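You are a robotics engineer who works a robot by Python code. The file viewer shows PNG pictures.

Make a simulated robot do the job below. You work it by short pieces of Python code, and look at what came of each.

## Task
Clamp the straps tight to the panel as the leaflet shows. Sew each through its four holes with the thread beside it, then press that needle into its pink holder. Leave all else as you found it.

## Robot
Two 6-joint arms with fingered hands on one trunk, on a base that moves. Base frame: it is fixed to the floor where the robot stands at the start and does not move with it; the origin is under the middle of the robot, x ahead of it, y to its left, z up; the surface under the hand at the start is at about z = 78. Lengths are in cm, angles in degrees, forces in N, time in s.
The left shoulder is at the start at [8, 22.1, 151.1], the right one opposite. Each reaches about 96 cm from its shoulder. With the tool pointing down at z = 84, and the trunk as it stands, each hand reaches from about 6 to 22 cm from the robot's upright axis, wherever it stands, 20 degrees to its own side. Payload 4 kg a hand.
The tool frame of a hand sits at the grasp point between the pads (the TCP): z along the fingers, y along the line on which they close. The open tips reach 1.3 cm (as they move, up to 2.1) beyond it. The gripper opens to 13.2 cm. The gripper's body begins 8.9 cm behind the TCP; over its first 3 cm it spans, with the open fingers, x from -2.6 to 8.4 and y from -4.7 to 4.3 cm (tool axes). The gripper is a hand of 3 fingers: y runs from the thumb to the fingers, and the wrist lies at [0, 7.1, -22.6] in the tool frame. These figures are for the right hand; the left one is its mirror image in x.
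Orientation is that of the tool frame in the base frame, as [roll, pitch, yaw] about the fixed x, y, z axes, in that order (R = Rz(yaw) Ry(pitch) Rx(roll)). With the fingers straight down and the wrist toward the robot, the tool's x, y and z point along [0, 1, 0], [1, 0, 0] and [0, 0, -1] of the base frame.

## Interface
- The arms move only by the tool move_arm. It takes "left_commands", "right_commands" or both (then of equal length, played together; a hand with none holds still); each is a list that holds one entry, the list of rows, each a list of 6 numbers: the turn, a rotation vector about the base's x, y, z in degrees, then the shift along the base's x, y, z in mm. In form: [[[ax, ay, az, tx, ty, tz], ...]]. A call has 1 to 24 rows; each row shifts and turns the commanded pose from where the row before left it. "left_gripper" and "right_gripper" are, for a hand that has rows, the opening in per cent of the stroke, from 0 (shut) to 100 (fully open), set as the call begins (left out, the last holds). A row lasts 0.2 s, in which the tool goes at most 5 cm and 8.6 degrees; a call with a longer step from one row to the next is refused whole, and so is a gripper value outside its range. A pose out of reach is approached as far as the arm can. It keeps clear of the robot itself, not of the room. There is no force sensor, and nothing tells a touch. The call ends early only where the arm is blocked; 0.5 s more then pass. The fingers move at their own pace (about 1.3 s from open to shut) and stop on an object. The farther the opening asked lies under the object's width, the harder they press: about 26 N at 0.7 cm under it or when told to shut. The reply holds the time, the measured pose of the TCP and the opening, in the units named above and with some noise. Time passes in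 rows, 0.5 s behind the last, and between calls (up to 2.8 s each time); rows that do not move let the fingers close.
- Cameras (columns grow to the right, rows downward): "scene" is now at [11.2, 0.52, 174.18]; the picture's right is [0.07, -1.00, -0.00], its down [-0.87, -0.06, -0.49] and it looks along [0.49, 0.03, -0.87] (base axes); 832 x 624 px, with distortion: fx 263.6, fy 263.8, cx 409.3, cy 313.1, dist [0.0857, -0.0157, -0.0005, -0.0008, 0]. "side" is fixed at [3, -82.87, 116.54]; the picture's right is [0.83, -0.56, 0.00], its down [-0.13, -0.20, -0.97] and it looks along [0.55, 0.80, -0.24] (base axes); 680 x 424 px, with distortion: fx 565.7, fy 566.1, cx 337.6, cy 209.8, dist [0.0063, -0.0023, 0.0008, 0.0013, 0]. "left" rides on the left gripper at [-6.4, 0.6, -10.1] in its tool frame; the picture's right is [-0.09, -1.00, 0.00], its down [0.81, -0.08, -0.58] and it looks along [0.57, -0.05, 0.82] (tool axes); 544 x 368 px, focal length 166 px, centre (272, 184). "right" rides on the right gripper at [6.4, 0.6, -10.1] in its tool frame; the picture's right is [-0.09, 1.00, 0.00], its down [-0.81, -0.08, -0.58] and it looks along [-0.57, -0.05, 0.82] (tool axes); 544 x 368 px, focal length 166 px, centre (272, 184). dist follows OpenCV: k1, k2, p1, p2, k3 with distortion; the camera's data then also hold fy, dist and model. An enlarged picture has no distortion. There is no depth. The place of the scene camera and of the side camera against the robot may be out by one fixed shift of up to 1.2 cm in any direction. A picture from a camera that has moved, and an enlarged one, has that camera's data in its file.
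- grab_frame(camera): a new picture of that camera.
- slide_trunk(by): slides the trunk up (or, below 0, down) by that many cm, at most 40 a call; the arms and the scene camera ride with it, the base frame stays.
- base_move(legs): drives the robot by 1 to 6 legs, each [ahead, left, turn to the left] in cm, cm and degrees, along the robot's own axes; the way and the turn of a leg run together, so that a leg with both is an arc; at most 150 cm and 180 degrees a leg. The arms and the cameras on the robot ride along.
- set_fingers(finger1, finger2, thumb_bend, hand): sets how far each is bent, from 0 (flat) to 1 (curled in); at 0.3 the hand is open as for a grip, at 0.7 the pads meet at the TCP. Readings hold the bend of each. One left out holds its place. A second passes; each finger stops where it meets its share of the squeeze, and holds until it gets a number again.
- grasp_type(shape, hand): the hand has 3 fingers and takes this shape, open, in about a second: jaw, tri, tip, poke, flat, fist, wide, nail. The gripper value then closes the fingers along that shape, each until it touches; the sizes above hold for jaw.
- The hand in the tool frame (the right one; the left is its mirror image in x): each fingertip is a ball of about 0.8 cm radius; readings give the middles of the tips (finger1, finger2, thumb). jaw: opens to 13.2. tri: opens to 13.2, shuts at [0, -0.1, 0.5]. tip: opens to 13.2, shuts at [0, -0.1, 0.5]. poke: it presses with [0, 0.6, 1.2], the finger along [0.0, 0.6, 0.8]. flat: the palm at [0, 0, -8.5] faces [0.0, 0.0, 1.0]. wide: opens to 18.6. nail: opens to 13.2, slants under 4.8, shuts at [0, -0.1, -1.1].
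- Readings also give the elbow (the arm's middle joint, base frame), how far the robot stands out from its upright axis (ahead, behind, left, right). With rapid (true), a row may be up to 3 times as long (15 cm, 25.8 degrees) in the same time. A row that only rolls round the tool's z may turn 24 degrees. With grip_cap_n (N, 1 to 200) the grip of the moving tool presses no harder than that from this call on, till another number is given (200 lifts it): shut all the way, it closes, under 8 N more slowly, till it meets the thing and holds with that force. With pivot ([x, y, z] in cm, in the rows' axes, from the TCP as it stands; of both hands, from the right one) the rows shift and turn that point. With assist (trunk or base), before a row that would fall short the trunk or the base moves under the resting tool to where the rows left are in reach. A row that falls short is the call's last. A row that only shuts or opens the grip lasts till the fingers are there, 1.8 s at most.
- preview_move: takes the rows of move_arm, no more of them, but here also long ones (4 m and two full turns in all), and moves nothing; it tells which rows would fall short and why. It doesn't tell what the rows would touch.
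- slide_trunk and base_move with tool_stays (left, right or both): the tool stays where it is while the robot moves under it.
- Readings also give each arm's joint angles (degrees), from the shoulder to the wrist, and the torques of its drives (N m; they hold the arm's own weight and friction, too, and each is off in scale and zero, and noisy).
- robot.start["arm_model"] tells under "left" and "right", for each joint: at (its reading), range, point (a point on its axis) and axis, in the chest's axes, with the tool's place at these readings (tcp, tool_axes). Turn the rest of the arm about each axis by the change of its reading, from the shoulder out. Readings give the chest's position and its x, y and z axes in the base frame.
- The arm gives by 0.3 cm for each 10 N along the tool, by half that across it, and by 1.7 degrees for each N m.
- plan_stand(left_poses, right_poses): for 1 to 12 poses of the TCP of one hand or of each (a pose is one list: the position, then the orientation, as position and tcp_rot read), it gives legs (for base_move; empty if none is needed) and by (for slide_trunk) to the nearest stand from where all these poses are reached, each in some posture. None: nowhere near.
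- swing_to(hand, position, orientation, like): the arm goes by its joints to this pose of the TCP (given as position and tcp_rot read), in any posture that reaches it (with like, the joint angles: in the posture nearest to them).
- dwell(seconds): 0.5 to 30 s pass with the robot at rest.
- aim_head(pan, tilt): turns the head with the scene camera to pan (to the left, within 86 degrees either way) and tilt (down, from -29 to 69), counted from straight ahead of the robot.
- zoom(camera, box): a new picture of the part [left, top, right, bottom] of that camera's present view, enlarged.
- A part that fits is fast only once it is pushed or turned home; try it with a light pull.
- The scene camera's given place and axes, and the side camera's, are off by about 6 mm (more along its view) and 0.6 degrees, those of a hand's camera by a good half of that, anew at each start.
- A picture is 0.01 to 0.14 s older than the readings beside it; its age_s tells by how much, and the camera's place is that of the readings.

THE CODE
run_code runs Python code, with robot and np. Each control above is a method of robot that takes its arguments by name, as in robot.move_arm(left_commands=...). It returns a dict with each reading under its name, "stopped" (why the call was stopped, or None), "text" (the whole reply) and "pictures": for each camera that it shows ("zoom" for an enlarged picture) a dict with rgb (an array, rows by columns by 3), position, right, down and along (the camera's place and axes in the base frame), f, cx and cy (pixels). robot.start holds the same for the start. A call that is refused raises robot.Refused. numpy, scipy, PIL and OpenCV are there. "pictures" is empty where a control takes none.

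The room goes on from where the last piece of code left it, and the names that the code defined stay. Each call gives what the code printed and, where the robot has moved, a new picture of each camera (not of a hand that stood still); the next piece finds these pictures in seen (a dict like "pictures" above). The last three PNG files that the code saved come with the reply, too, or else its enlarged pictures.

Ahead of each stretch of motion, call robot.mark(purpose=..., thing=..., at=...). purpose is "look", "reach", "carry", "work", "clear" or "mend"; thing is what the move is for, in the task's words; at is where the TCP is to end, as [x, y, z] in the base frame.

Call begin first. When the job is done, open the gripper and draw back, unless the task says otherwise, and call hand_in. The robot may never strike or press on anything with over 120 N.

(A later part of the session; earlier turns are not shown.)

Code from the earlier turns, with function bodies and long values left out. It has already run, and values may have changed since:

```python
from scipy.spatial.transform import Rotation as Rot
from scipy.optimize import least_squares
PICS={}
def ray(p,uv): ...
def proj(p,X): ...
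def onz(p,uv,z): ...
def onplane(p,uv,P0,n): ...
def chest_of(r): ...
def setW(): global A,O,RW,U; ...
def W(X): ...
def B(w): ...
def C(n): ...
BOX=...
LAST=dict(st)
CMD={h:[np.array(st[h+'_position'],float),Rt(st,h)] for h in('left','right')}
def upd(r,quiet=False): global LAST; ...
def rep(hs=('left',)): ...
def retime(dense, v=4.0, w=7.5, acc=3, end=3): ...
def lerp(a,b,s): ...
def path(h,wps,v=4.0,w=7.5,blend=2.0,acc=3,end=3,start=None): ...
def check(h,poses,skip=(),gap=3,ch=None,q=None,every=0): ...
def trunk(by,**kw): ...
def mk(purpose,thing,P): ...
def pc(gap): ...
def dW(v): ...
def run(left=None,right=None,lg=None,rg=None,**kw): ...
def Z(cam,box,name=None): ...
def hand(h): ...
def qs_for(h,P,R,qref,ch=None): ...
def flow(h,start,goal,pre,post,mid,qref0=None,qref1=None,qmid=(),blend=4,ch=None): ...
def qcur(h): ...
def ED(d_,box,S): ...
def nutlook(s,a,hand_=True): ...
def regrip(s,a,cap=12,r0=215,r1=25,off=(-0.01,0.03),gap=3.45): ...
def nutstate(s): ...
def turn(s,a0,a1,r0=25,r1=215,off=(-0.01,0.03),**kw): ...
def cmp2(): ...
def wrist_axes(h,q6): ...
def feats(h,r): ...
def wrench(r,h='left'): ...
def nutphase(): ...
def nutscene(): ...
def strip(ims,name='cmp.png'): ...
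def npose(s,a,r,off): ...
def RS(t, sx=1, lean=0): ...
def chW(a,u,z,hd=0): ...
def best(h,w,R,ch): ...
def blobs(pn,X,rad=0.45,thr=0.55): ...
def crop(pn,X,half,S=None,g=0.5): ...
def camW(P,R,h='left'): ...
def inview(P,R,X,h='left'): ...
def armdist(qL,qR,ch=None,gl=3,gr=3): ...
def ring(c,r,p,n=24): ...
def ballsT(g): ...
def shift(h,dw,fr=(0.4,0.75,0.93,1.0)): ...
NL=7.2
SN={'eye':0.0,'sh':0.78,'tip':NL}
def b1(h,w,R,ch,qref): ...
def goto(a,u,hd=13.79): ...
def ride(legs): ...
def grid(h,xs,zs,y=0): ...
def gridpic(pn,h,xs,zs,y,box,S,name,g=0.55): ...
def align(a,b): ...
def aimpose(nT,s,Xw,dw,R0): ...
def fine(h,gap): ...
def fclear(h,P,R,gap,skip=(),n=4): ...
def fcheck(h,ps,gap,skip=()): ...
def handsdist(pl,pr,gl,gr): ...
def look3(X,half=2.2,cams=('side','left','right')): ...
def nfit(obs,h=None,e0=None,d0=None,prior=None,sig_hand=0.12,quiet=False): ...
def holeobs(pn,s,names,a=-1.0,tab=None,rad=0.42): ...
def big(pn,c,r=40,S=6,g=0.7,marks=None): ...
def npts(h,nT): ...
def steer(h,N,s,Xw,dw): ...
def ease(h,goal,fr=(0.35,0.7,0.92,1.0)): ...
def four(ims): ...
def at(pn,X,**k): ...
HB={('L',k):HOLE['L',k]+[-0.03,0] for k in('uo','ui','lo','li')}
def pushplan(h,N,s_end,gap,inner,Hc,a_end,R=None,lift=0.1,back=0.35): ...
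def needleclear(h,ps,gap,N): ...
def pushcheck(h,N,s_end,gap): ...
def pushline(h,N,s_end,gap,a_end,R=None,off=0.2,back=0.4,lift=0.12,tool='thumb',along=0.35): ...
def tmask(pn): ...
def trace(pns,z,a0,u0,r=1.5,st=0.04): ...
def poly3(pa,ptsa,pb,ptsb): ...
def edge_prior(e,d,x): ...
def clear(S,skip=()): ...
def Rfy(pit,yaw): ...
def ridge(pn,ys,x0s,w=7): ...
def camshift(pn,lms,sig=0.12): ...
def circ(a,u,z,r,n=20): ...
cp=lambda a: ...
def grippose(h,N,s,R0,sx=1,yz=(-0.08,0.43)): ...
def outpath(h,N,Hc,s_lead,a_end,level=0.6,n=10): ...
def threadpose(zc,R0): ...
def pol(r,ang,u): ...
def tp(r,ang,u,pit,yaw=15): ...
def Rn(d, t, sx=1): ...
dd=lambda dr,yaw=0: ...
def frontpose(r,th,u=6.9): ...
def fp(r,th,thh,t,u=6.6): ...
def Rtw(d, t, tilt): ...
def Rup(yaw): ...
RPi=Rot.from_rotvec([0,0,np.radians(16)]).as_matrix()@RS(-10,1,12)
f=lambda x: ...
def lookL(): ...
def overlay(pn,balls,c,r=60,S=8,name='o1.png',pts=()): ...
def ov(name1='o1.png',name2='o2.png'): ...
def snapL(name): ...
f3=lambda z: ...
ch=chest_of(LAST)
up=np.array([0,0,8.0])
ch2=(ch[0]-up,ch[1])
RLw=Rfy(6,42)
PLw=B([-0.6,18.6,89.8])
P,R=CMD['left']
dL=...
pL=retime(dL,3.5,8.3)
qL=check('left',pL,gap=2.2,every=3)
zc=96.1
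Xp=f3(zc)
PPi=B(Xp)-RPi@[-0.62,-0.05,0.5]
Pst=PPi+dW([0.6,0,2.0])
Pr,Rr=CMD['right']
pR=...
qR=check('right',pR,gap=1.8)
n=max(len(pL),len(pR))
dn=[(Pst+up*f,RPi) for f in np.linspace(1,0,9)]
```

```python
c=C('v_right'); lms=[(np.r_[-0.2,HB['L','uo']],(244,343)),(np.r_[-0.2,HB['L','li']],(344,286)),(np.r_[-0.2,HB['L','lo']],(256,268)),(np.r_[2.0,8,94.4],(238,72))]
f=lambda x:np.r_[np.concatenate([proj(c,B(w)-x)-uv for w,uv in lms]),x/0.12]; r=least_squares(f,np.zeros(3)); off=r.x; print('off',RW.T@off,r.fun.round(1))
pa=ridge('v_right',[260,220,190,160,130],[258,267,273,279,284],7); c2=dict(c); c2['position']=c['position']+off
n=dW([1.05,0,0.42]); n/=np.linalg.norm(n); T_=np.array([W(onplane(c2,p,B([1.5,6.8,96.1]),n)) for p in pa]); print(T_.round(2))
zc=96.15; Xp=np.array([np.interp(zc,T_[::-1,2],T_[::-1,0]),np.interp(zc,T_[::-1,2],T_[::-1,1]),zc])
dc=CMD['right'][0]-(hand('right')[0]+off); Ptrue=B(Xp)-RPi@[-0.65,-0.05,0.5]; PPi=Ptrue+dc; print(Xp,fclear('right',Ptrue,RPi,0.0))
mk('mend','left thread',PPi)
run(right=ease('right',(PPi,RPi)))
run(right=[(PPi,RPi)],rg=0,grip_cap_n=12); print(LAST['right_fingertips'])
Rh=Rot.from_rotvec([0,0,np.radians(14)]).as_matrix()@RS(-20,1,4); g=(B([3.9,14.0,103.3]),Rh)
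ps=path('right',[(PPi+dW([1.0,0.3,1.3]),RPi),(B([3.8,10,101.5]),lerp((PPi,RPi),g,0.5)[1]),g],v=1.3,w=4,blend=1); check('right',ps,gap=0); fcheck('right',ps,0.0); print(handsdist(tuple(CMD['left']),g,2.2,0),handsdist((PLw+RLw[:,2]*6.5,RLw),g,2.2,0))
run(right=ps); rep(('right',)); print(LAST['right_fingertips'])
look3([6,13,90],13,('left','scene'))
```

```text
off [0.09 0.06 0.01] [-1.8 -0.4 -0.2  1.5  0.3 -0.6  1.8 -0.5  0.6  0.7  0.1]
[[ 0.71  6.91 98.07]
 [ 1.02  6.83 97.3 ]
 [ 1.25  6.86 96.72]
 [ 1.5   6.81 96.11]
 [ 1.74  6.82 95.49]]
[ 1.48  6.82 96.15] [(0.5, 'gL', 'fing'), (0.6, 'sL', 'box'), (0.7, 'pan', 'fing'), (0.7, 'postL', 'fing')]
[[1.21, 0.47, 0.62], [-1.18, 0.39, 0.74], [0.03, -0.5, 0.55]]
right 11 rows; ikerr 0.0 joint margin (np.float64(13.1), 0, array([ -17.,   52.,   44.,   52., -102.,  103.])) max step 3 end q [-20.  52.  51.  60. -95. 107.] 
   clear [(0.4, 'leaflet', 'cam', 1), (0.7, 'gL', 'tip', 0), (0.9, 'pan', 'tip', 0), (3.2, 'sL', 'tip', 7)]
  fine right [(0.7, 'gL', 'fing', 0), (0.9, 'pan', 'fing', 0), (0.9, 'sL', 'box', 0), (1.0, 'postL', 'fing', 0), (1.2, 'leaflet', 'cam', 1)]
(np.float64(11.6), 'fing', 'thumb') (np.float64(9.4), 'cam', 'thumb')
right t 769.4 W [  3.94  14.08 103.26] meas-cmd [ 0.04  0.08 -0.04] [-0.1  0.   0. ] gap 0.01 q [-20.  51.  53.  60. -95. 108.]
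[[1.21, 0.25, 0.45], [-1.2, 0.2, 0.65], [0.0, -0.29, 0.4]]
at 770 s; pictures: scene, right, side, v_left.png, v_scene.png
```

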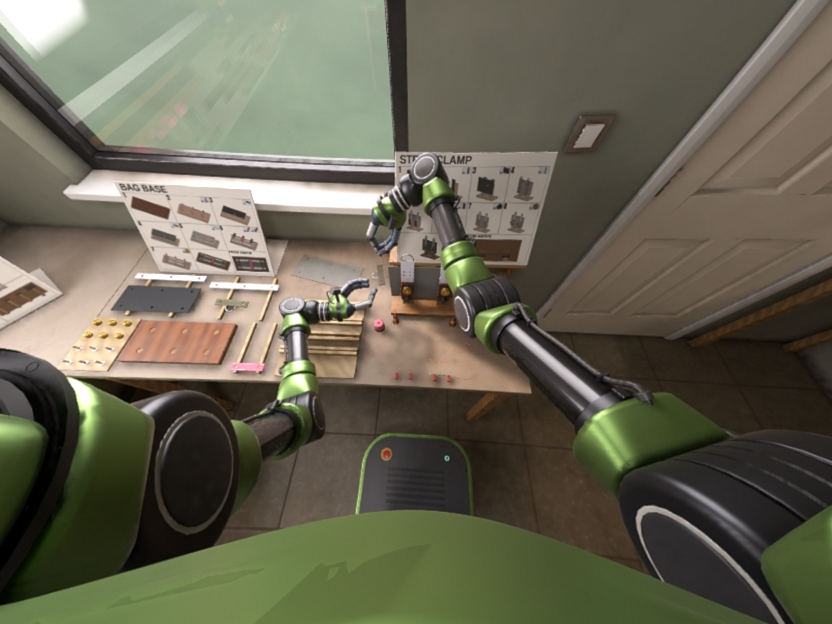

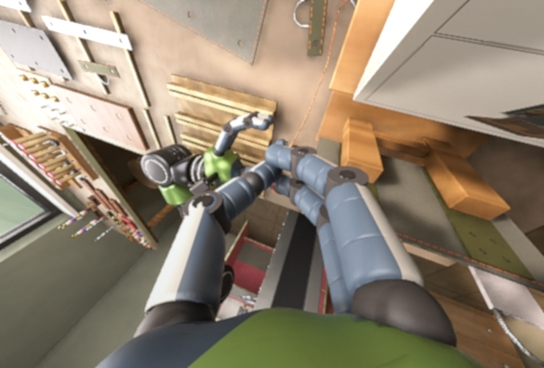

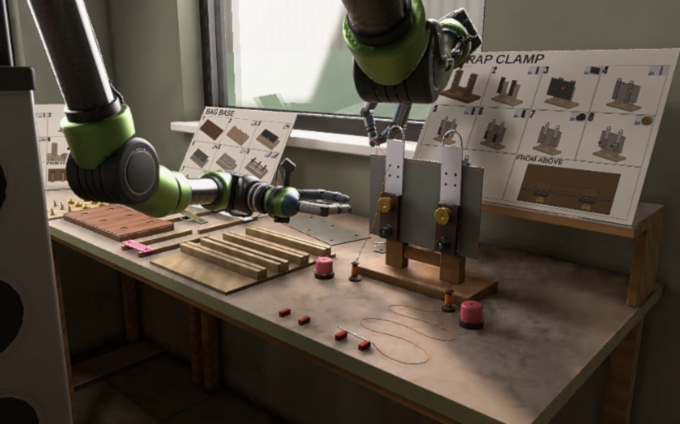

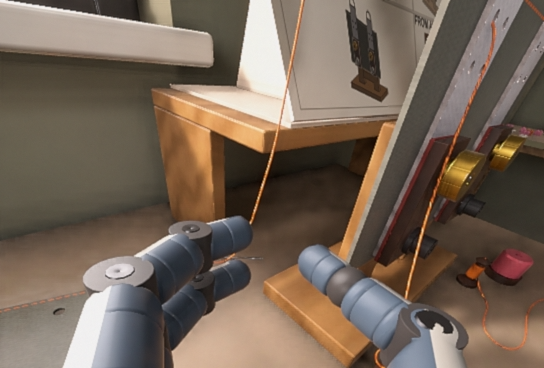

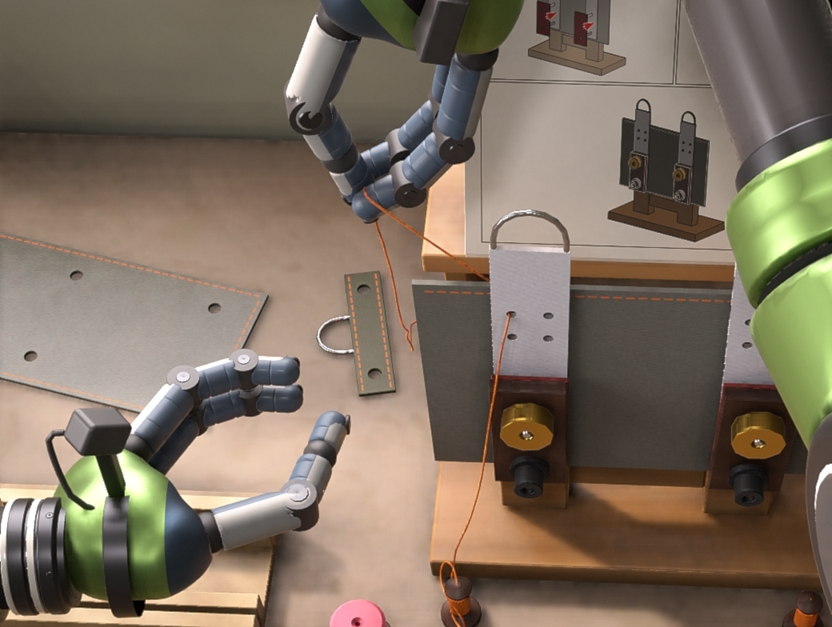

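```python
Z('right',[240,0,420,150],'v_right')
pa=ridge('v_left',[5,40,80,120,150,175,200,218],[303,296,288,280,273,265,258,252],7)
pb=ridge('v_scene',[230,250,270,290,305,320],[380,386,391,396,400,405],6)
print(pb)
TH=poly3('v_left',pa,'v_scene',pb)
```

```text
[(377.93848238748535, 230), (384.69895241721235, 250), (390.2167887861758, 270), (394.4171148623204, 290), (397.1405109845606, 305), (400.8297800694539, 320)]
(302.05786729809, 5) [ 4.33 13.99 98.7 ] 0.04
(295.7373563298975, 40) [ 4.53 13.91 97.57] 0.0
(288.00301352311044, 80) [ 4.8  13.83 96.04] 0.01
(279.7863187110688, 120) [ 5.12 13.79 94.18] 0.01
(274.6820118875574, 150) [ 5.29 13.78 92.53] 0.0
(265.5307302964939, 175) [ 5.82 13.87 90.84] 0.0
(258.1226563923055, 200) [ 6.33 13.9  88.86] 0.01
(251.7529301572003, 218) [ 6.9  13.92 87.13] 0.58
at 773 s; pictures: v_right.png
```

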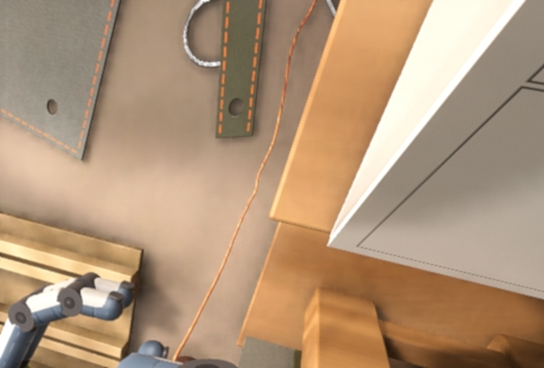

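```python
print('shelf corner',W(onz(C('v_right'),(272,218),93.0)),'leaflet corner',W(onz(C('v_right'),(330,246),93.3)))
BOX['shelf']=((7.2,25),(-35,12.6),(91.5,93))
pb=ridge('v_right',[345,300,252,213,180,145,100,55],[185,205,228,245,258,272,282,292],7)
TH=poly3('v_left',pa,'v_right',pb)
Pg,Rg=threadpose(89.6,RLw); print(W(Pg),RW.T@Rg[:,0],RW.T@Rg[:,2],b1('left',W(Pg),Rg,chest_of(LAST),qcur('left')),fclear('left',Pg,Rg,2.2,skip=('leaflet',)))
```

```text
shelf corner [ 7.9  12.39 93.  ] leaflet corner [ 7.51  9.9  93.3 ]
(302.05786729809, 5) [ 4.46 13.85 98.72] 0.04
(295.7373563298975, 40) [ 4.56 13.88 97.57] 0.01
(288.00301352311044, 80) [ 4.77 13.87 96.04] 0.0
(279.7863187110688, 120) [ 5.06 13.86 94.19] 0.01
(274.6820118875574, 150) [ 5.16 13.9  92.58] 0.01
(265.5307302964939, 175) [ 5.84 13.85 90.83] 0.01
(258.1226563923055, 200) [ 6.35 13.89 88.85] 0.01
(251.7529301572003, 218) [ 6.89 13.92 87.14] 0.01
[ 5.95 14.2  89.55] [ 0.26  0.02 -0.97] [ 0.71 -0.68  0.18] (18, [14, 29, 32, 87, -97, -44]) [(-1.7, 'leaflet', 'fing'), (0.2, 'rack', 'wrist'), (1.8, 'shelf', 'fing'), (2.2, 'pan', 'thumb')]
at 773 s; pictures: none, as the robot has not moved
```

```python
X=Pg+Rg@[0,-0.1,0.38]; Rg=lerp((Pg,RLw),(Pg,Rg),0.6)[1]; Pg=X-Rg@[0,-0.08,0.42]+(CMD['left'][0]-hand('left')[0])
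print(RW.T@Rg[:,2],b1('left',W(Pg),Rg,chest_of(LAST),qcur('left')),fclear('left',Pg,Rg,2.2,n=4)[0:4])
pL=path('left',[(Pg-Rg[:,2]*2.5,Rg),(Pg,Rg)],v=1.8,w=5,blend=1); check('left',pL,gap=2.2)
mk('mend','left thread',Pg)
run(left=pL)
run(left=[(Pg,Rg)],lg=0,grip_cap_n=12); rep(); print(LAST['left_fingertips'])
look3([6,13.9,90.5],4.5,('left',))
```

```text
[ 0.73 -0.67  0.07] (19, [14, 23, 46, 86, -96, -29]) [(-1.8, 'leaflet', 'fing'), (1.8, 'shelf', 'fing'), (2.1, 'pan', 'thumb'), (2.5, 'rack', 'wrist')]
left 7 rows; ikerr 0.0 joint margin (np.float64(12.6), 0, array([  21.,   12.,   67.,   83., -102.,   -9.])) max step 6 end q [ 14.  23.  46.  86. -96. -29.] 
   clear [(-1.7, 'leaflet', 'tip', 6), (1.8, 'shelf', 'tip', 6), (2.2, 'pan', 'finger', 6), (2.4, 'rack', 'wrist', 4)]
left t 776.2 W [ 6.   14.1  89.63] meas-cmd [ 0.08 -0.12 -0.21] [-0.1  0.1  0.1] gap 0.01 q [ 14.  22.  47.  87. -96. -28.]
[[-1.2, 0.48, 0.41], [1.25, 0.16, 0.47], [0.05, -0.37, 0.16]]
at 776 s; pictures: scene, left, side, v_left.png
```

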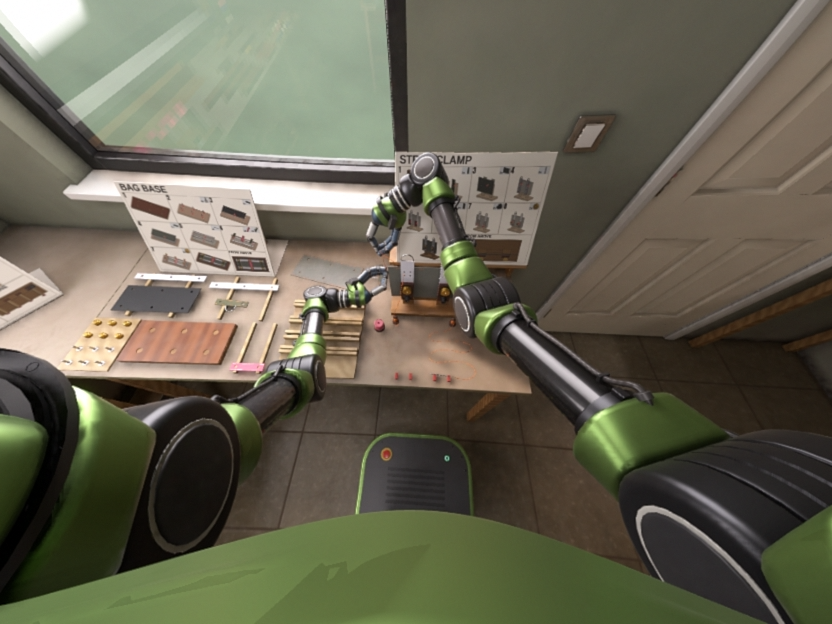

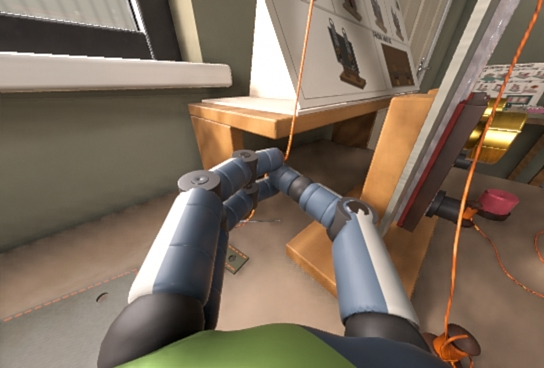

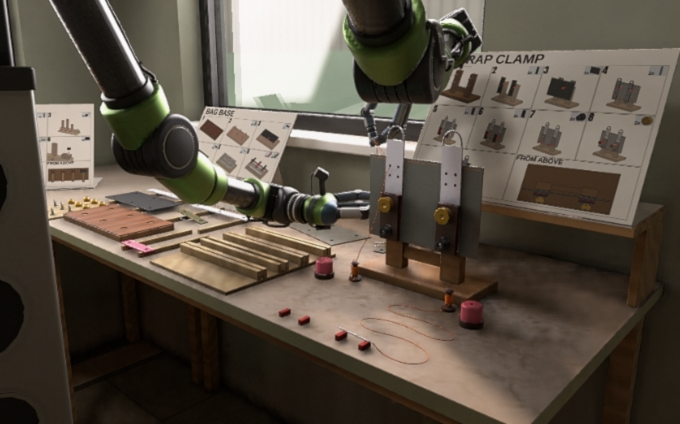

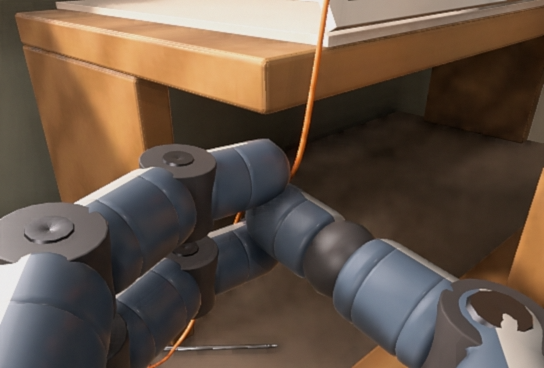

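```python
run(left=shift('left',[-1.0,2.0,2.2])); rep(); print(LAST['left_fingertips'])
look3(W(CMD['left'][0]),4.5,('left',)); look3([-6,9,84],6,('side',))
```

```text
left t 780.6 W [ 4.98 16.11 91.69] meas-cmd [ 0.06 -0.1  -0.35] [-0.1  0.1  0.1] gap 0.01 q [ 17.  19.  56.  86. -98. -22.]
[[-1.17, 0.3, 0.45], [1.25, 0.16, 0.47], [0.05, -0.37, 0.16]]
at 781 s; pictures: scene, left, side, v_left.png, v_side.png
```

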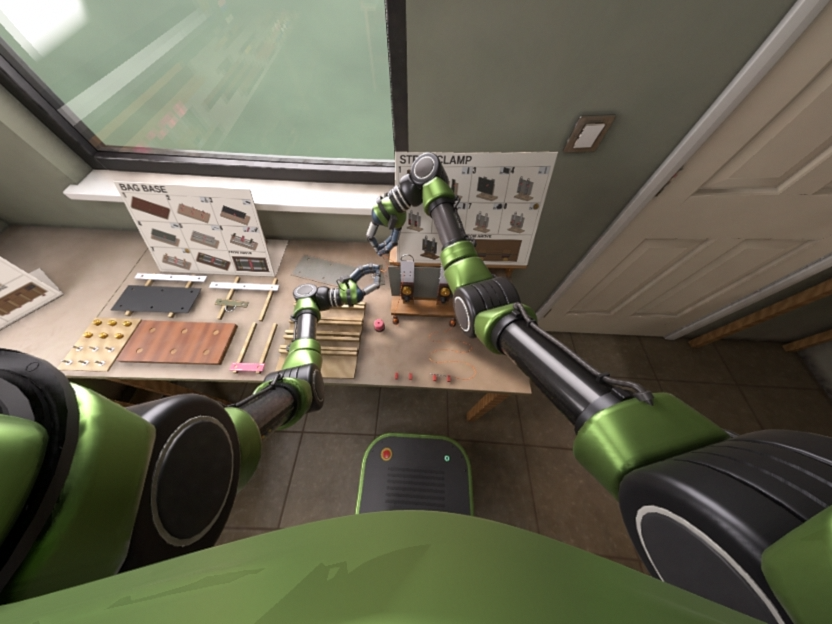

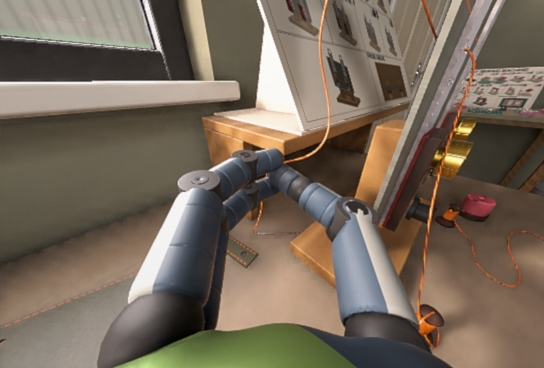

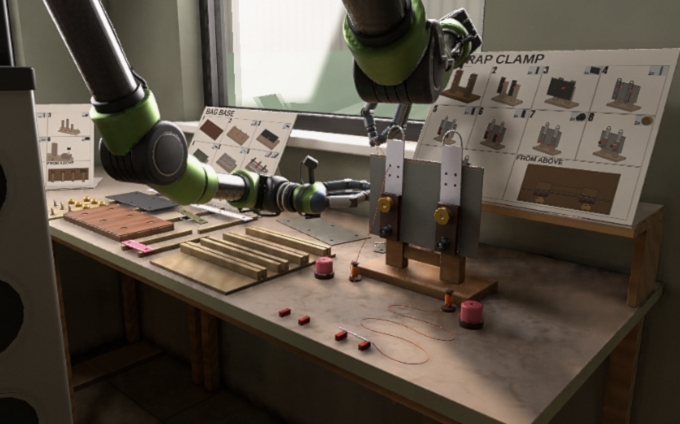

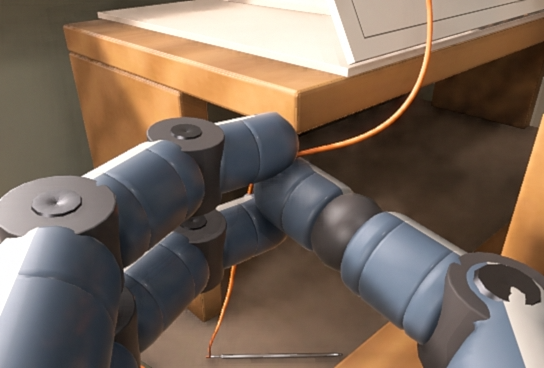

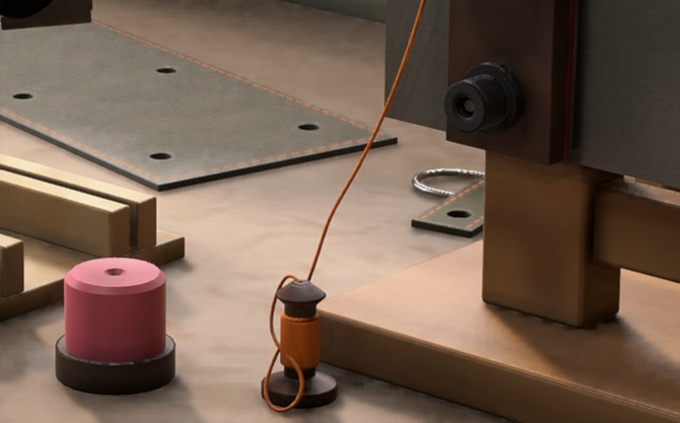

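```python
ch=chest_of(LAST)
def RupR(yaw,pit=0):
    z=dW([np.cos(np.radians(yaw))*np.cos(np.radians(pit)),np.sin(np.radians(yaw))*np.cos(np.radians(pit)),-np.sin(np.radians(pit))]); x=np.array([0,0,1.0]); x=x-z*(x@z); x/=np.linalg.norm(x); return np.array([x,np.cross(z,x),z]).T
RT=RupR(22); XT=B([3.0,21.0,98.5]); PTs=XT-RT[:,2]*6.5
print(best('right',W(PTs),RT,ch),best('right',W(XT),RT,ch),fclear('right',XT,RT,2))
Pr,Rr=CMD['right']
rel=[(Pr,Rr)]*2+path('right',[(Pr+dW([0.3,-3.0,1.5]),lerp((Pr,Rr),(Pr,RS(-8,1,0)),0.5)[1]),(B([4.0,7.0,109.5]),RS(-8,1,-4))],v=1.8,w=6,blend=1.5,end=1.5)
dR=flow('right',rel[-1],(PTs,RT),dW([0,-0.5,1.5]),-RT[:,2]*2.0,[B([-3,5,114]),B([-11,9,108])],qref0=qs_for('right',*rel[-1],qcur('right')),qref1=[-10,10,90,90,-50,10])
pR=rel+retime(dR,3.8,8.2,acc=1.5); qR=check('right',pR,gap=3,every=3); fcheck('right',pR,3.0)
P,R=CMD['left']; RLh=Rfy(0,40); PLh=B([2.7,21.3,115.0])
pL=[(P,R)]*7+path('left',[(B([5,19.5,97]),R),(B([3.5,21.3,107]),RLh),(PLh,RLh)],v=1.9,w=4,blend=3,end=5); qL=check('left',pL,gap=0,skip=('leaflet',))
n=max(len(pL),len(pR)); print(len(pL),len(pR),min(handsdist(pL[min(i,len(pL)-1)],pR[min(i,len(pR)-1)],0,3) for i in range(n)),armdist(qL,qR),handsdist((PLh,RLh),(XT,RT),0,2))
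```

```text
[(58, [-38, 4, 89, 84, -24, 7])] [(71, [-36, 14, 76, 90, -26, 0])] [(3.9, 'pan', 'fing'), (6.1, 'gL', 'fing'), (6.1, 'leaflet', 'fing'), (6.1, 'sL', 'palm')]
   0 [  3.9  14.  103.3] [-20.  52.  52.  61. -95. 107.] [(3.3, 'pan', 'tip'), (3.5, 'leaflet', 'cam')]
   3 [  4.   12.5 104. ] [-19.  50.  59.  57. -95. 112.] [(3.3, 'pan', 'tip'), (3.3, 'sL', 'tip')]
   6 [  4.1   8.8 107.4] [-19.  45.  75.  48. -98. 122.] [(2.7, 'sL', 'tip'), (5.6, 'pan', 'tip')]
   9 [  3.7   6.4 111.3] [ -18.   44.   85.   46. -102.  126.] [(3.9, 'sL', 'tip'), (7.5, 'sR', 'tip')]
   12 [ -1.8   5.5 113.2] [ -15.   31.  108.   58. -100.  114.] [(4.0, 'sL', 'tip'), (6.9, 'sR', 'tip')]
   15 [ -7.6   7.3 110.6] [-16.  11. 122.  64. -86.  90.] [(4.7, 'sL', 'tip'), (8.3, 'sR', 'finger')]
   18 [ -9.3  11.7 104.9] [-25.  -4. 117.  68. -58.  53.] [(5.6, 'sL', 'tip'), (6.8, 'pan', 'tip')]
   21 [-5.7 17.1 99.1] [-38.  -1.  96.  80. -27.  14.] [(4.5, 'pan', 'tip'), (5.7, 'sL', 'tip')]
right 24 rows; ikerr 0.0 joint margin (np.float64(12.9), 10, array([ -17.,   41.,   93.,   50., -102.,  122.])) max step 13 end q [-38.   4.  89.  84. -24.   7.] 
   clear [(2.7, 'sL', 'tip', 6), (3.2, 'pan', 'tip', 2), (3.5, 'leaflet', 'cam', 0), (4.0, 'gL', 'tip', 3)]
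  fine right [(2.6, 'sL', 'hub', 6), (3.2, 'pan', 'fing', 2), (3.7, 'gL', 'hub', 0), (4.4, 'leaflet', 'cam', 0), (5.0, 'redL', 'hub', 23)]
left 23 rows; ikerr 0.0 joint margin (np.float64(12.1), 13, array([  22.,   16.,   78.,   90., -103.,    1.])) max step 5 end q [  23.   17.   99.   96. -102.   27.] 
   clear [(0.9, 'leaflet', 'tip', 0), (2.8, 'shelf', 'tip', 0), (4.4, 'pan', 'finger', 0), (6.2, 'rack', 'wrist', 8)]
23 24 (np.float64(7.7), 'fing', 'fing') (np.float64(11.1), 'finger', 'cam') (np.float64(9.0), 'thumb', 'cam')
at 781 s; pictures: none, as the robot has not moved
```

```python
mk('mend','left needle',PTs)
run(left=pL,right=pR,rg=pc(4.5)); rep(('left','right')); print(LAST['left_fingertips'])
r=robot.dwell(seconds=1.5); upd(r)
look3([3,21,96.5],6.5,('right','side','left'))
```

```text
left t 787.4 W [  2.76  21.22 114.71] meas-cmd [ 0.06 -0.08 -0.29] [-0.   0.1 -0.2] gap 0.01 q [  23.   17.  100.   96. -102.   27.]
right t 787.4 W [-2.8  18.65 98.32] meas-cmd [ 0.22  0.08 -0.18] [-0.2  0.1  0. ] gap 4.42 q [-39.   4.  89.  83. -24.   8.]
[[-1.17, 0.3, 0.45], [1.25, 0.16, 0.47], [0.05, -0.37, 0.16]]
at 789 s; pictures: scene, right, left, side, v_right.png, v_side.png, v_left.png
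```

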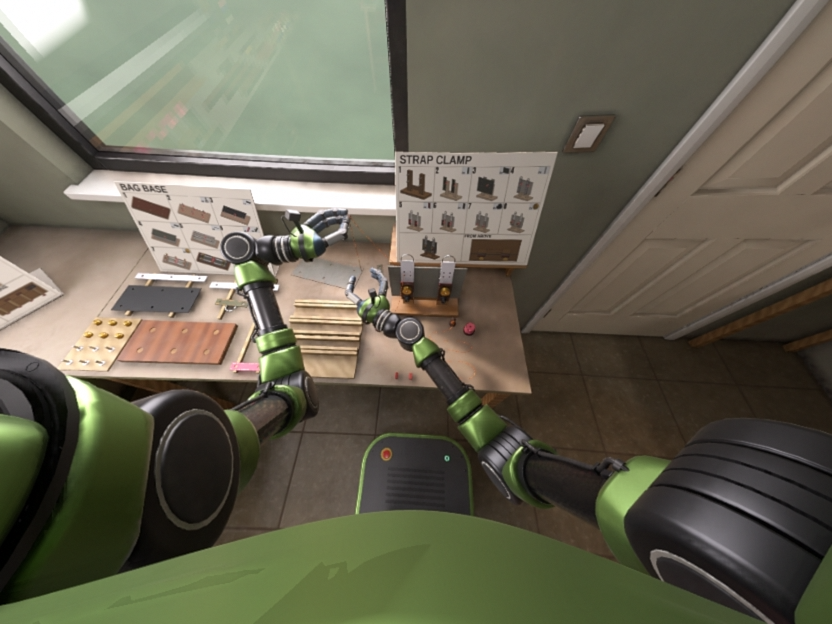

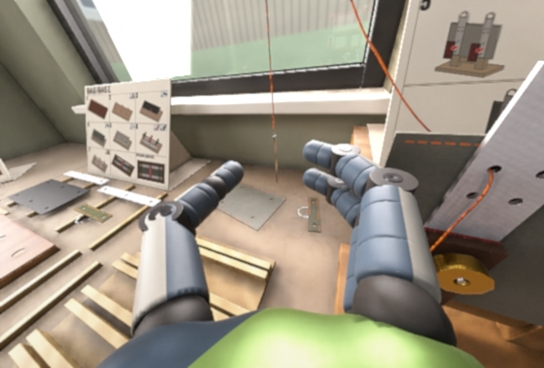

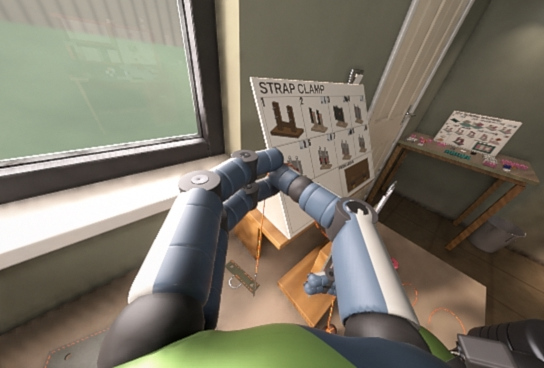

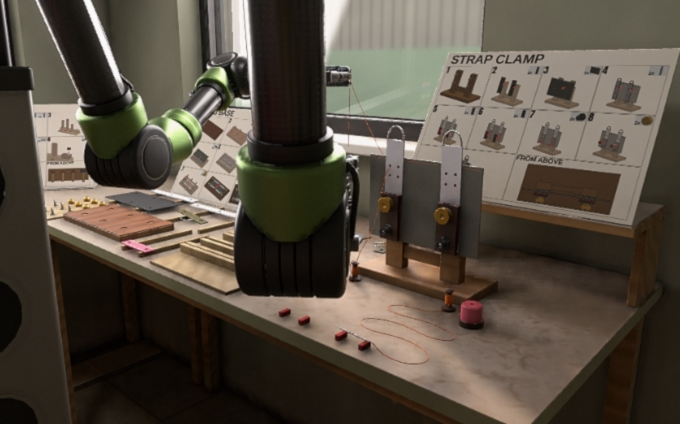

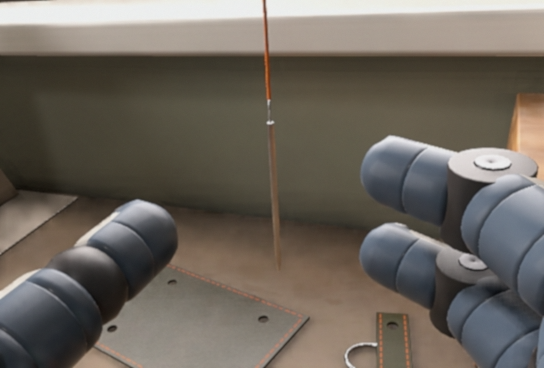

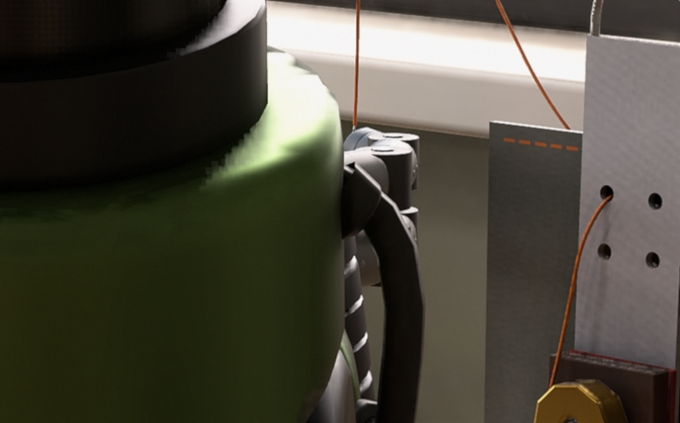

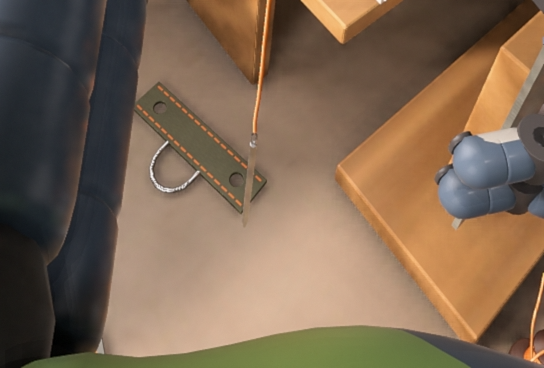

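```python
def nfit2(obs,h,e0,d0,prior=None,sig_hand=0.12,quiet=False):
    """like nfit; also ('rim',hand,tipvec) = point on that fingertip's outline"""
    def model(x):
        d=d0+x[3]*e1+x[4]*e2; return e0+x[:3],d/np.linalg.norm(d)
    d0=d0/np.linalg.norm(d0); e1=np.cross(d0,[0.1,0.2,1] if abs(d0[2])<0.9 else [1,0,0]); e1/=np.linalg.norm(e1); e2=np.cross(d0,e1)
    cams={o[0]:C(o[0]) for o in obs}; sg=np.r_[[sig_hand]*6,[0.03]*3,[0.2]*3]; nres=[0]; HP={k:hand(k) for k in('left','right')}
    def f(x):
        e,d=model(x); r=[]; offs={'left':x[5:8],'right':x[8:11],'side':x[11:14],'scene':x[14:17]}
        for o in obs:
            pn,what,uv=o[:3]; s=o[3] if len(o)>3 else 1.0; p=cams[pn]; off=offs[p['cam']]
            if isinstance(what,tuple):
                X=HP[what[1]][0]+offs[what[1]]+HP[what[1]][1]@np.array(what[2])-off; o_,v=ray(p,uv); w=X-o_; dist=np.linalg.norm(w-v*(w@v))
                r.append((dist-0.8)/(w@v)*p['f']/s)
            elif not isinstance(what,str): r+=list((proj(p,B(what)-off)-uv)/s)
            elif what=='on':
                a,b=proj(p,e+2*d-off),proj(p,e+5*d-off); t=(b-a)/np.linalg.norm(b-a); r.append((t[0]*(uv[1]-a[1])-t[1]*(uv[0]-a[0]))/s)
            else: r+=list((proj(p,e+SN[what]*d-off)-uv)/s)
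        if prior: r+=list(prior(e,d,x))
        nres[0]=len(r)
        return np.array(r+list(x[5:17]/sg)+list(x[:3]/3)+list(x[3:5]/1.0))
    r=least_squares(f,np.zeros(17)); e,d=model(r.x); cov=np.linalg.inv(r.jac.T@r.jac)
    if not quiet: print('eye',W(e),'tip',W(e+NL*d),'dir',(RW.T@d).round(3).tolist(),'\n  offs L',RW.T@r.x[5:8],'R',RW.T@r.x[8:11],'\n  res',r.fun[:nres[0]].round(1))
    out={'e':e,'d':d,'off':{'left':r.x[5:8],'right':r.x[8:11]}}
    for h_ in ([h] if isinstance(h,str) else h or []):
        P,R=HP[h_]; P=P+out['off'][h_]; out['eT']=R.T@(e-P); out['dT']=R.T@d; out[h_]=(out['eT'],out['dT'])
        k=5 if h_=='left' else 8; J=np.zeros((3,17)); J[:,:3]=R.T; J[:,k:k+3]=-R.T; s0=-out['eT'][0]/out['dT'][0]; J[:,3]=R.T@e1*s0; J[:,4]=R.T@e2*s0
        if not quiet: print('  ',h_,'tool: eye',out['eT'],'tip',out['eT']+NL*out['dT'],'| at x=-1.2,0,1.2 (y,z):',[(out['eT']+(x_-out['eT'][0])/out['dT'][0]*out['dT'])[1:].round(2).tolist() for x_ in(-1.2,0,1.2)],'s0',round(s0,2),'sd',np.sqrt(np.diag(J@cov@J.T)))
    return out
look3([3.2,21,95.5],4.6,('right',)); look3([1,19,97.5],5.0,('left',)); look3([3,21,106],7,('side',))
e0=B([3.1,21,99.5]); d0=np.array([0,0,-1.])
print(LAST['right_fingertips'],LAST['t'])
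four([at('v_right',e0+0.3*d0,r=60,S=4),at('v_right',e0+7.2*d0,r=60,S=4),at('v_left',e0+2.5*d0,r=80,S=3),at('v_left',hand('right')[0]+hand('right')[1]@[0.4,3,0.5],r=80,S=3)])
```

```text
[[1.26, 2.94, 0.54], [-1.23, 3.06, 0.49], [0.0, -3.16, 0.37]] 789.0
at 789 s; pictures: v_left.png, v_side.png, o1.png
```

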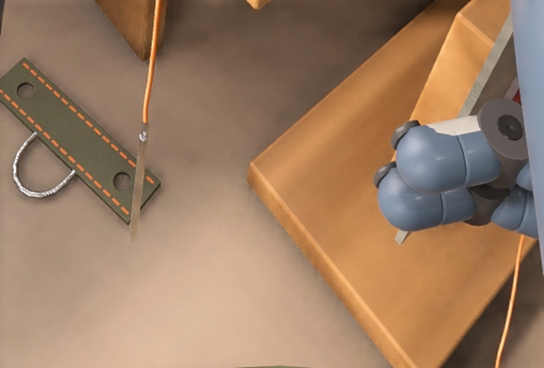

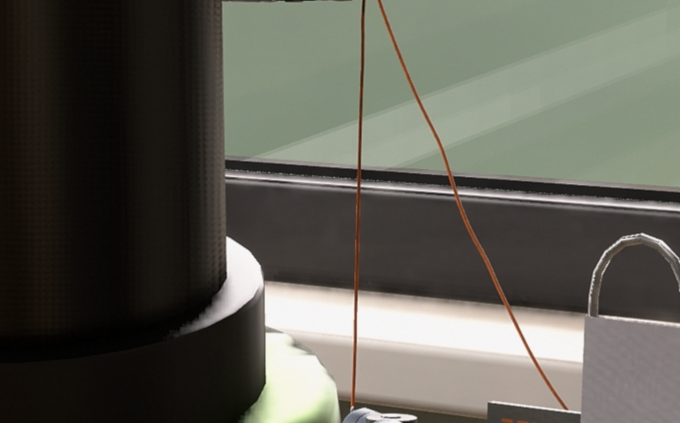

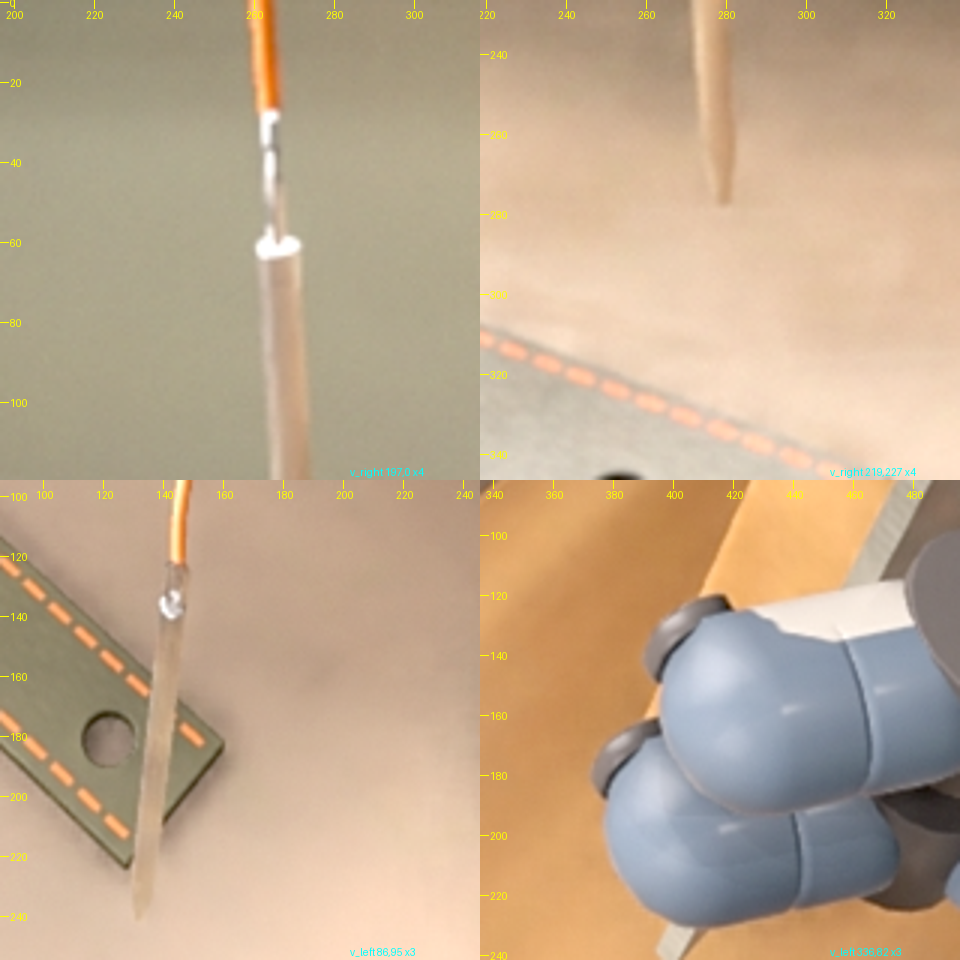

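```python
up_=('rim','right',(1.2,3.0,0.5)); lo_=('rim','right',(-1.2,3.0,0.5))
obs=[('v_right','eye',(264,27.5),1.0),('v_right','sh',(266,61),1.0),('v_right','tip',(279.5,277.5),1.0),('v_right','on',(269,115)),('v_right','on',(276,230)),
     ('v_left','eye',(144.5,122),1.5),('v_left','sh',(142.5,136),1.5),('v_left','tip',(131.5,240.5),1.5),('v_left','on',(137.5,185)),
     ('v_left',up_,(395.3,158),1.5),('v_left',up_,(401,177),1.5),('v_left',up_,(415,189),1.5),('v_left',lo_,(377,197),1.5),('v_left',lo_,(383,216),1.5),('v_left',lo_,(398,227),1.5),
     ('v_side','on',(353.5,400))]
N=nfit2(obs,'right',e0,d0)
PG,RG=grippose('right',N,1.5,RT,sx=-1,yz=(-0.05,0.47)); print(W(PG),RT.T@(PG-CMD['right'][0]))
pR=path('right',[(PG-RG[:,2]*2.5,RG),(PG,RG)],v=1.8,blend=1); print(needleclear('right',pR,1.8,N)); check('right',pR,gap=1.8)
mk('mend','left needle',PG)
run(right=pR+[(PG,RG)],rg=pc(1.8)); rep(('right',)); print(LAST['right_fingertips'])
look3(W(N['e']+3.3*N['d']),4.9,('right',)); look3(W(N['e']+2.0*N['d']),3.0,('left',))
four([at('v_right',N['e']+0.3*N['d']),at('v_right',N['e']+7.2*N['d']),at('v_left',N['e']+2.5*N['d'],r=120,S=4)])
```

```text
eye [ 3.99 21.23 99.1 ] tip [ 3.95 21.37 91.9 ] dir [-0.006, 0.02, -1.0] 
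  offs L [ 0.09 -0.06  0.06] R [-0.04 -0.   -0.06] 
  res [-0.   0.4 -0.  -0.4 -0.4  0.1  0.3  0.2 -0.2 -0.3  0.1  0.4  0.1 -0.2 -0.  -0.3  0.8  0.7 -0.4 -0.  -0.8 -0.2]
   right tool: eye [0.93 0.12 7.42] tip [-6.27 -0.04  7.46] | at x=-1.2,0,1.2 (y,z): [[0.08, 7.43], [0.1, 7.42], [0.13, 7.41]] s0 0.93 sd [0.03 0.01 0.06]
[ 3.47 21.04 97.9 ] [-0.6   0.14  6.95]
[(5.51, 'fing'), (4.43, 'fing'), (2.88, 'fing'), (1.47, 'fing'), (0.84, 'thumb'), (0.72, 'thumb')]
right 6 rows; ikerr 0.0 joint margin (np.float64(59.6), 0, array([-38.,   5.,  87.,  85., -24.,   6.])) max step 4 end q [-36.  15.  73.  96. -27.  -5.] 
   clear [(2.8, 'pan', 'finger', 2), (4.9, 'sL', 'finger', 1), (5.0, 'gL', 'finger', 2), (5.0, 'redL', 'finger', 1)]
right t 791.0 W [ 3.57 21.11 97.76] meas-cmd [ 0.09  0.07 -0.14] [-0.2 -0.1 -0.1] gap 1.86 q [-36.  15.  74.  95. -26.  -5.]
[[1.22, 1.73, 0.51], [-1.24, 1.66, 0.51], [0.01, -1.74, 0.4]]
at 791 s; pictures: scene, right, side, v_right.png, v_left.png, o1.png
```

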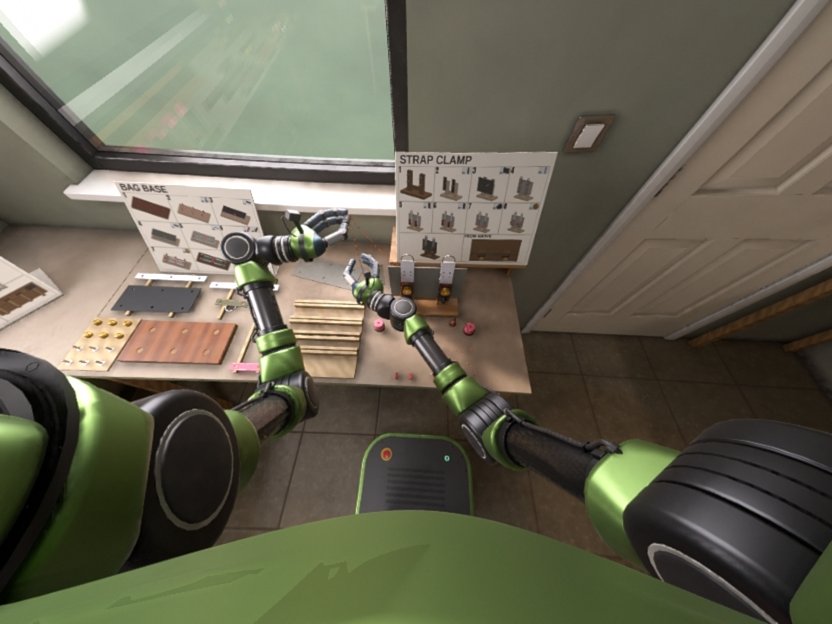

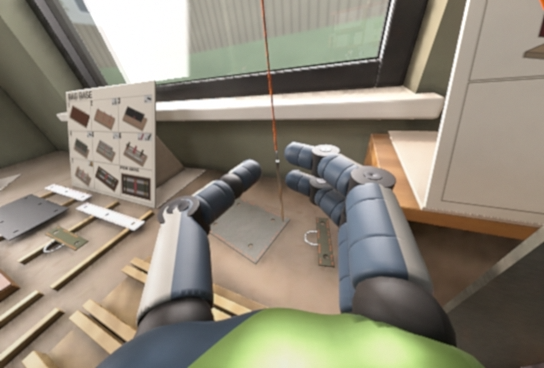

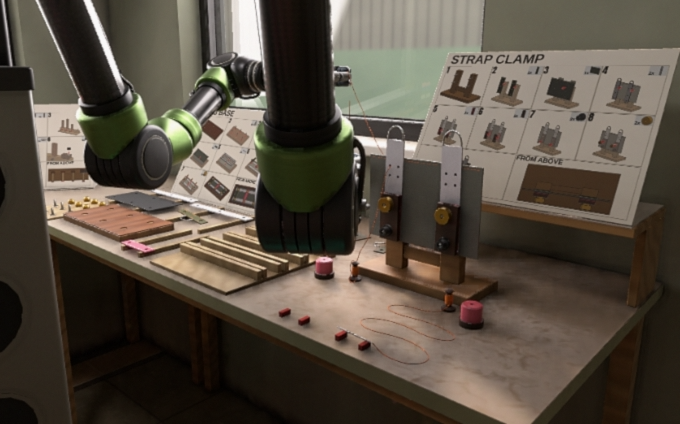

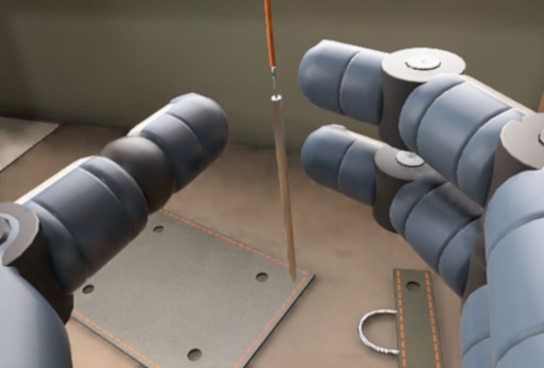

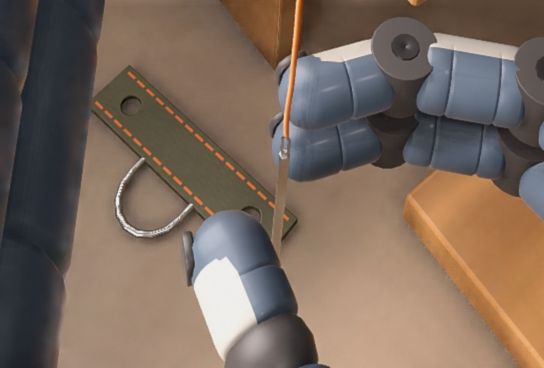

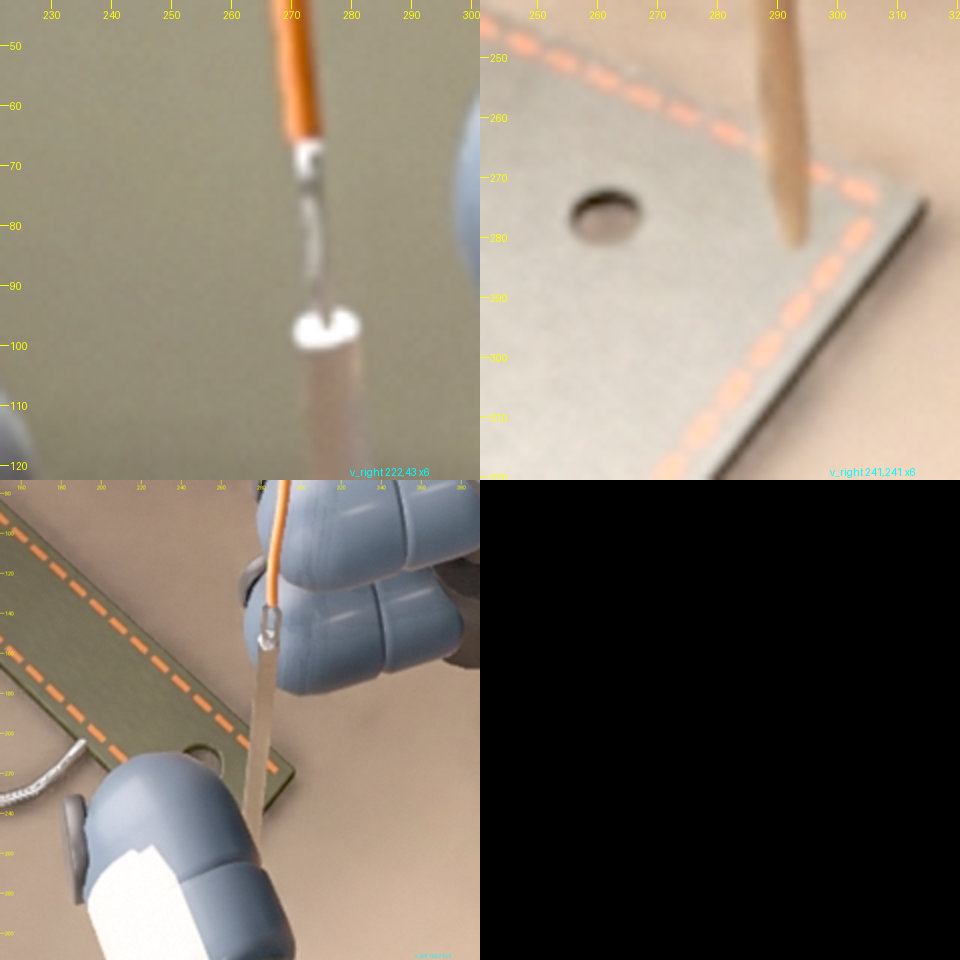

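```python
up_=('rim','right',(1.2,1.7,0.5)); lo_=('rim','right',(-1.2,1.7,0.5)); th_=('rim','right',(0,-1.74,0.43))
obs=[('v_right','eye',(272.5,65.5),1.0),('v_right','sh',(276,97),1.0),('v_right','tip',(293,282),1.0),('v_right','on',(277.5,120)),('v_right','on',(290,243)),
     ('v_left','eye',(285.5,136),1.5),('v_left','sh',(283.5,154),1.5),('v_left','on',(277.5,225)),
     ('v_left',up_,(278.5,95),1.5),('v_left',up_,(291,121),1.5),('v_left',up_,(310,128),1.5),('v_left',lo_,(271.7,147),1.5),('v_left',lo_,(281,172),1.5),('v_left',lo_,(300,180.5),1.5),
     ('v_left',th_,(230,209.5),1.5),('v_left',th_,(205,218),1.5),('v_left',th_,(193,240),1.5),('v_left',th_,(255,218),1.5)]
N=nfit2(obs,'right',N['e'],N['d'])
```

```text
eye [ 3.92 20.99 99.22] tip [ 3.88 21.   92.02] dir [-0.006, 0.002, -1.0] 
  offs L [ 0.02 -0.07  0.07] R [-0.02  0.07 -0.07] 
  res [ 0.1  0.5 -0.5 -0.4  0.3  0.   0.3 -0.4 -0.  -0.2  0.2 -0.1 -0.  -0.8  0.4  0.6  0.   0.9  0.5  0.3  1.2 -0.1  1.2]
   right tool: eye [1.56 0.28 0.35] tip [-5.64  0.38  0.31] | at x=-1.2,0,1.2 (y,z): [[0.32, 0.34], [0.3, 0.34], [0.28, 0.35]] s0 1.56 sd [0.02 0.01 0.03]
at 791 s; pictures: none, as the robot has not moved
```

```python
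bl,br=PICS['v_left']['box'],PICS['v_right']['box']; ims=[]
for i in range(4):
    r=robot.dwell(seconds=0.5 if i else 1.5); upd(r); Z('left',bl,'v_left'); Z('right',br,'v_right')
    print(LAST['t'],'R',np.round(ridge('v_right',[10,50],[268,271],14),1).tolist(),'L',np.round(ridge('v_left',[20,120],[298,287],14),1).tolist())
```

```text
792.5 R [[270.8, 10.0], [274.2, 50.0]] L [[301.2, 20.0], [288.8, 120.0]]
793.0 R [[271.6, 10.0], [274.7, 50.0]] L [[301.3, 20.0], [289.1, 120.0]]
793.5 R [[271.7, 10.0], [274.9, 50.0]] L [[301.3, 20.0], [289.2, 120.0]]
794.0 R [[271.8, 10.0], [275.2, 50.0]] L [[301.4, 20.0], [289.3, 120.0]]
at 794 s; pictures: scene, side, v_left.png, v_right.png
```

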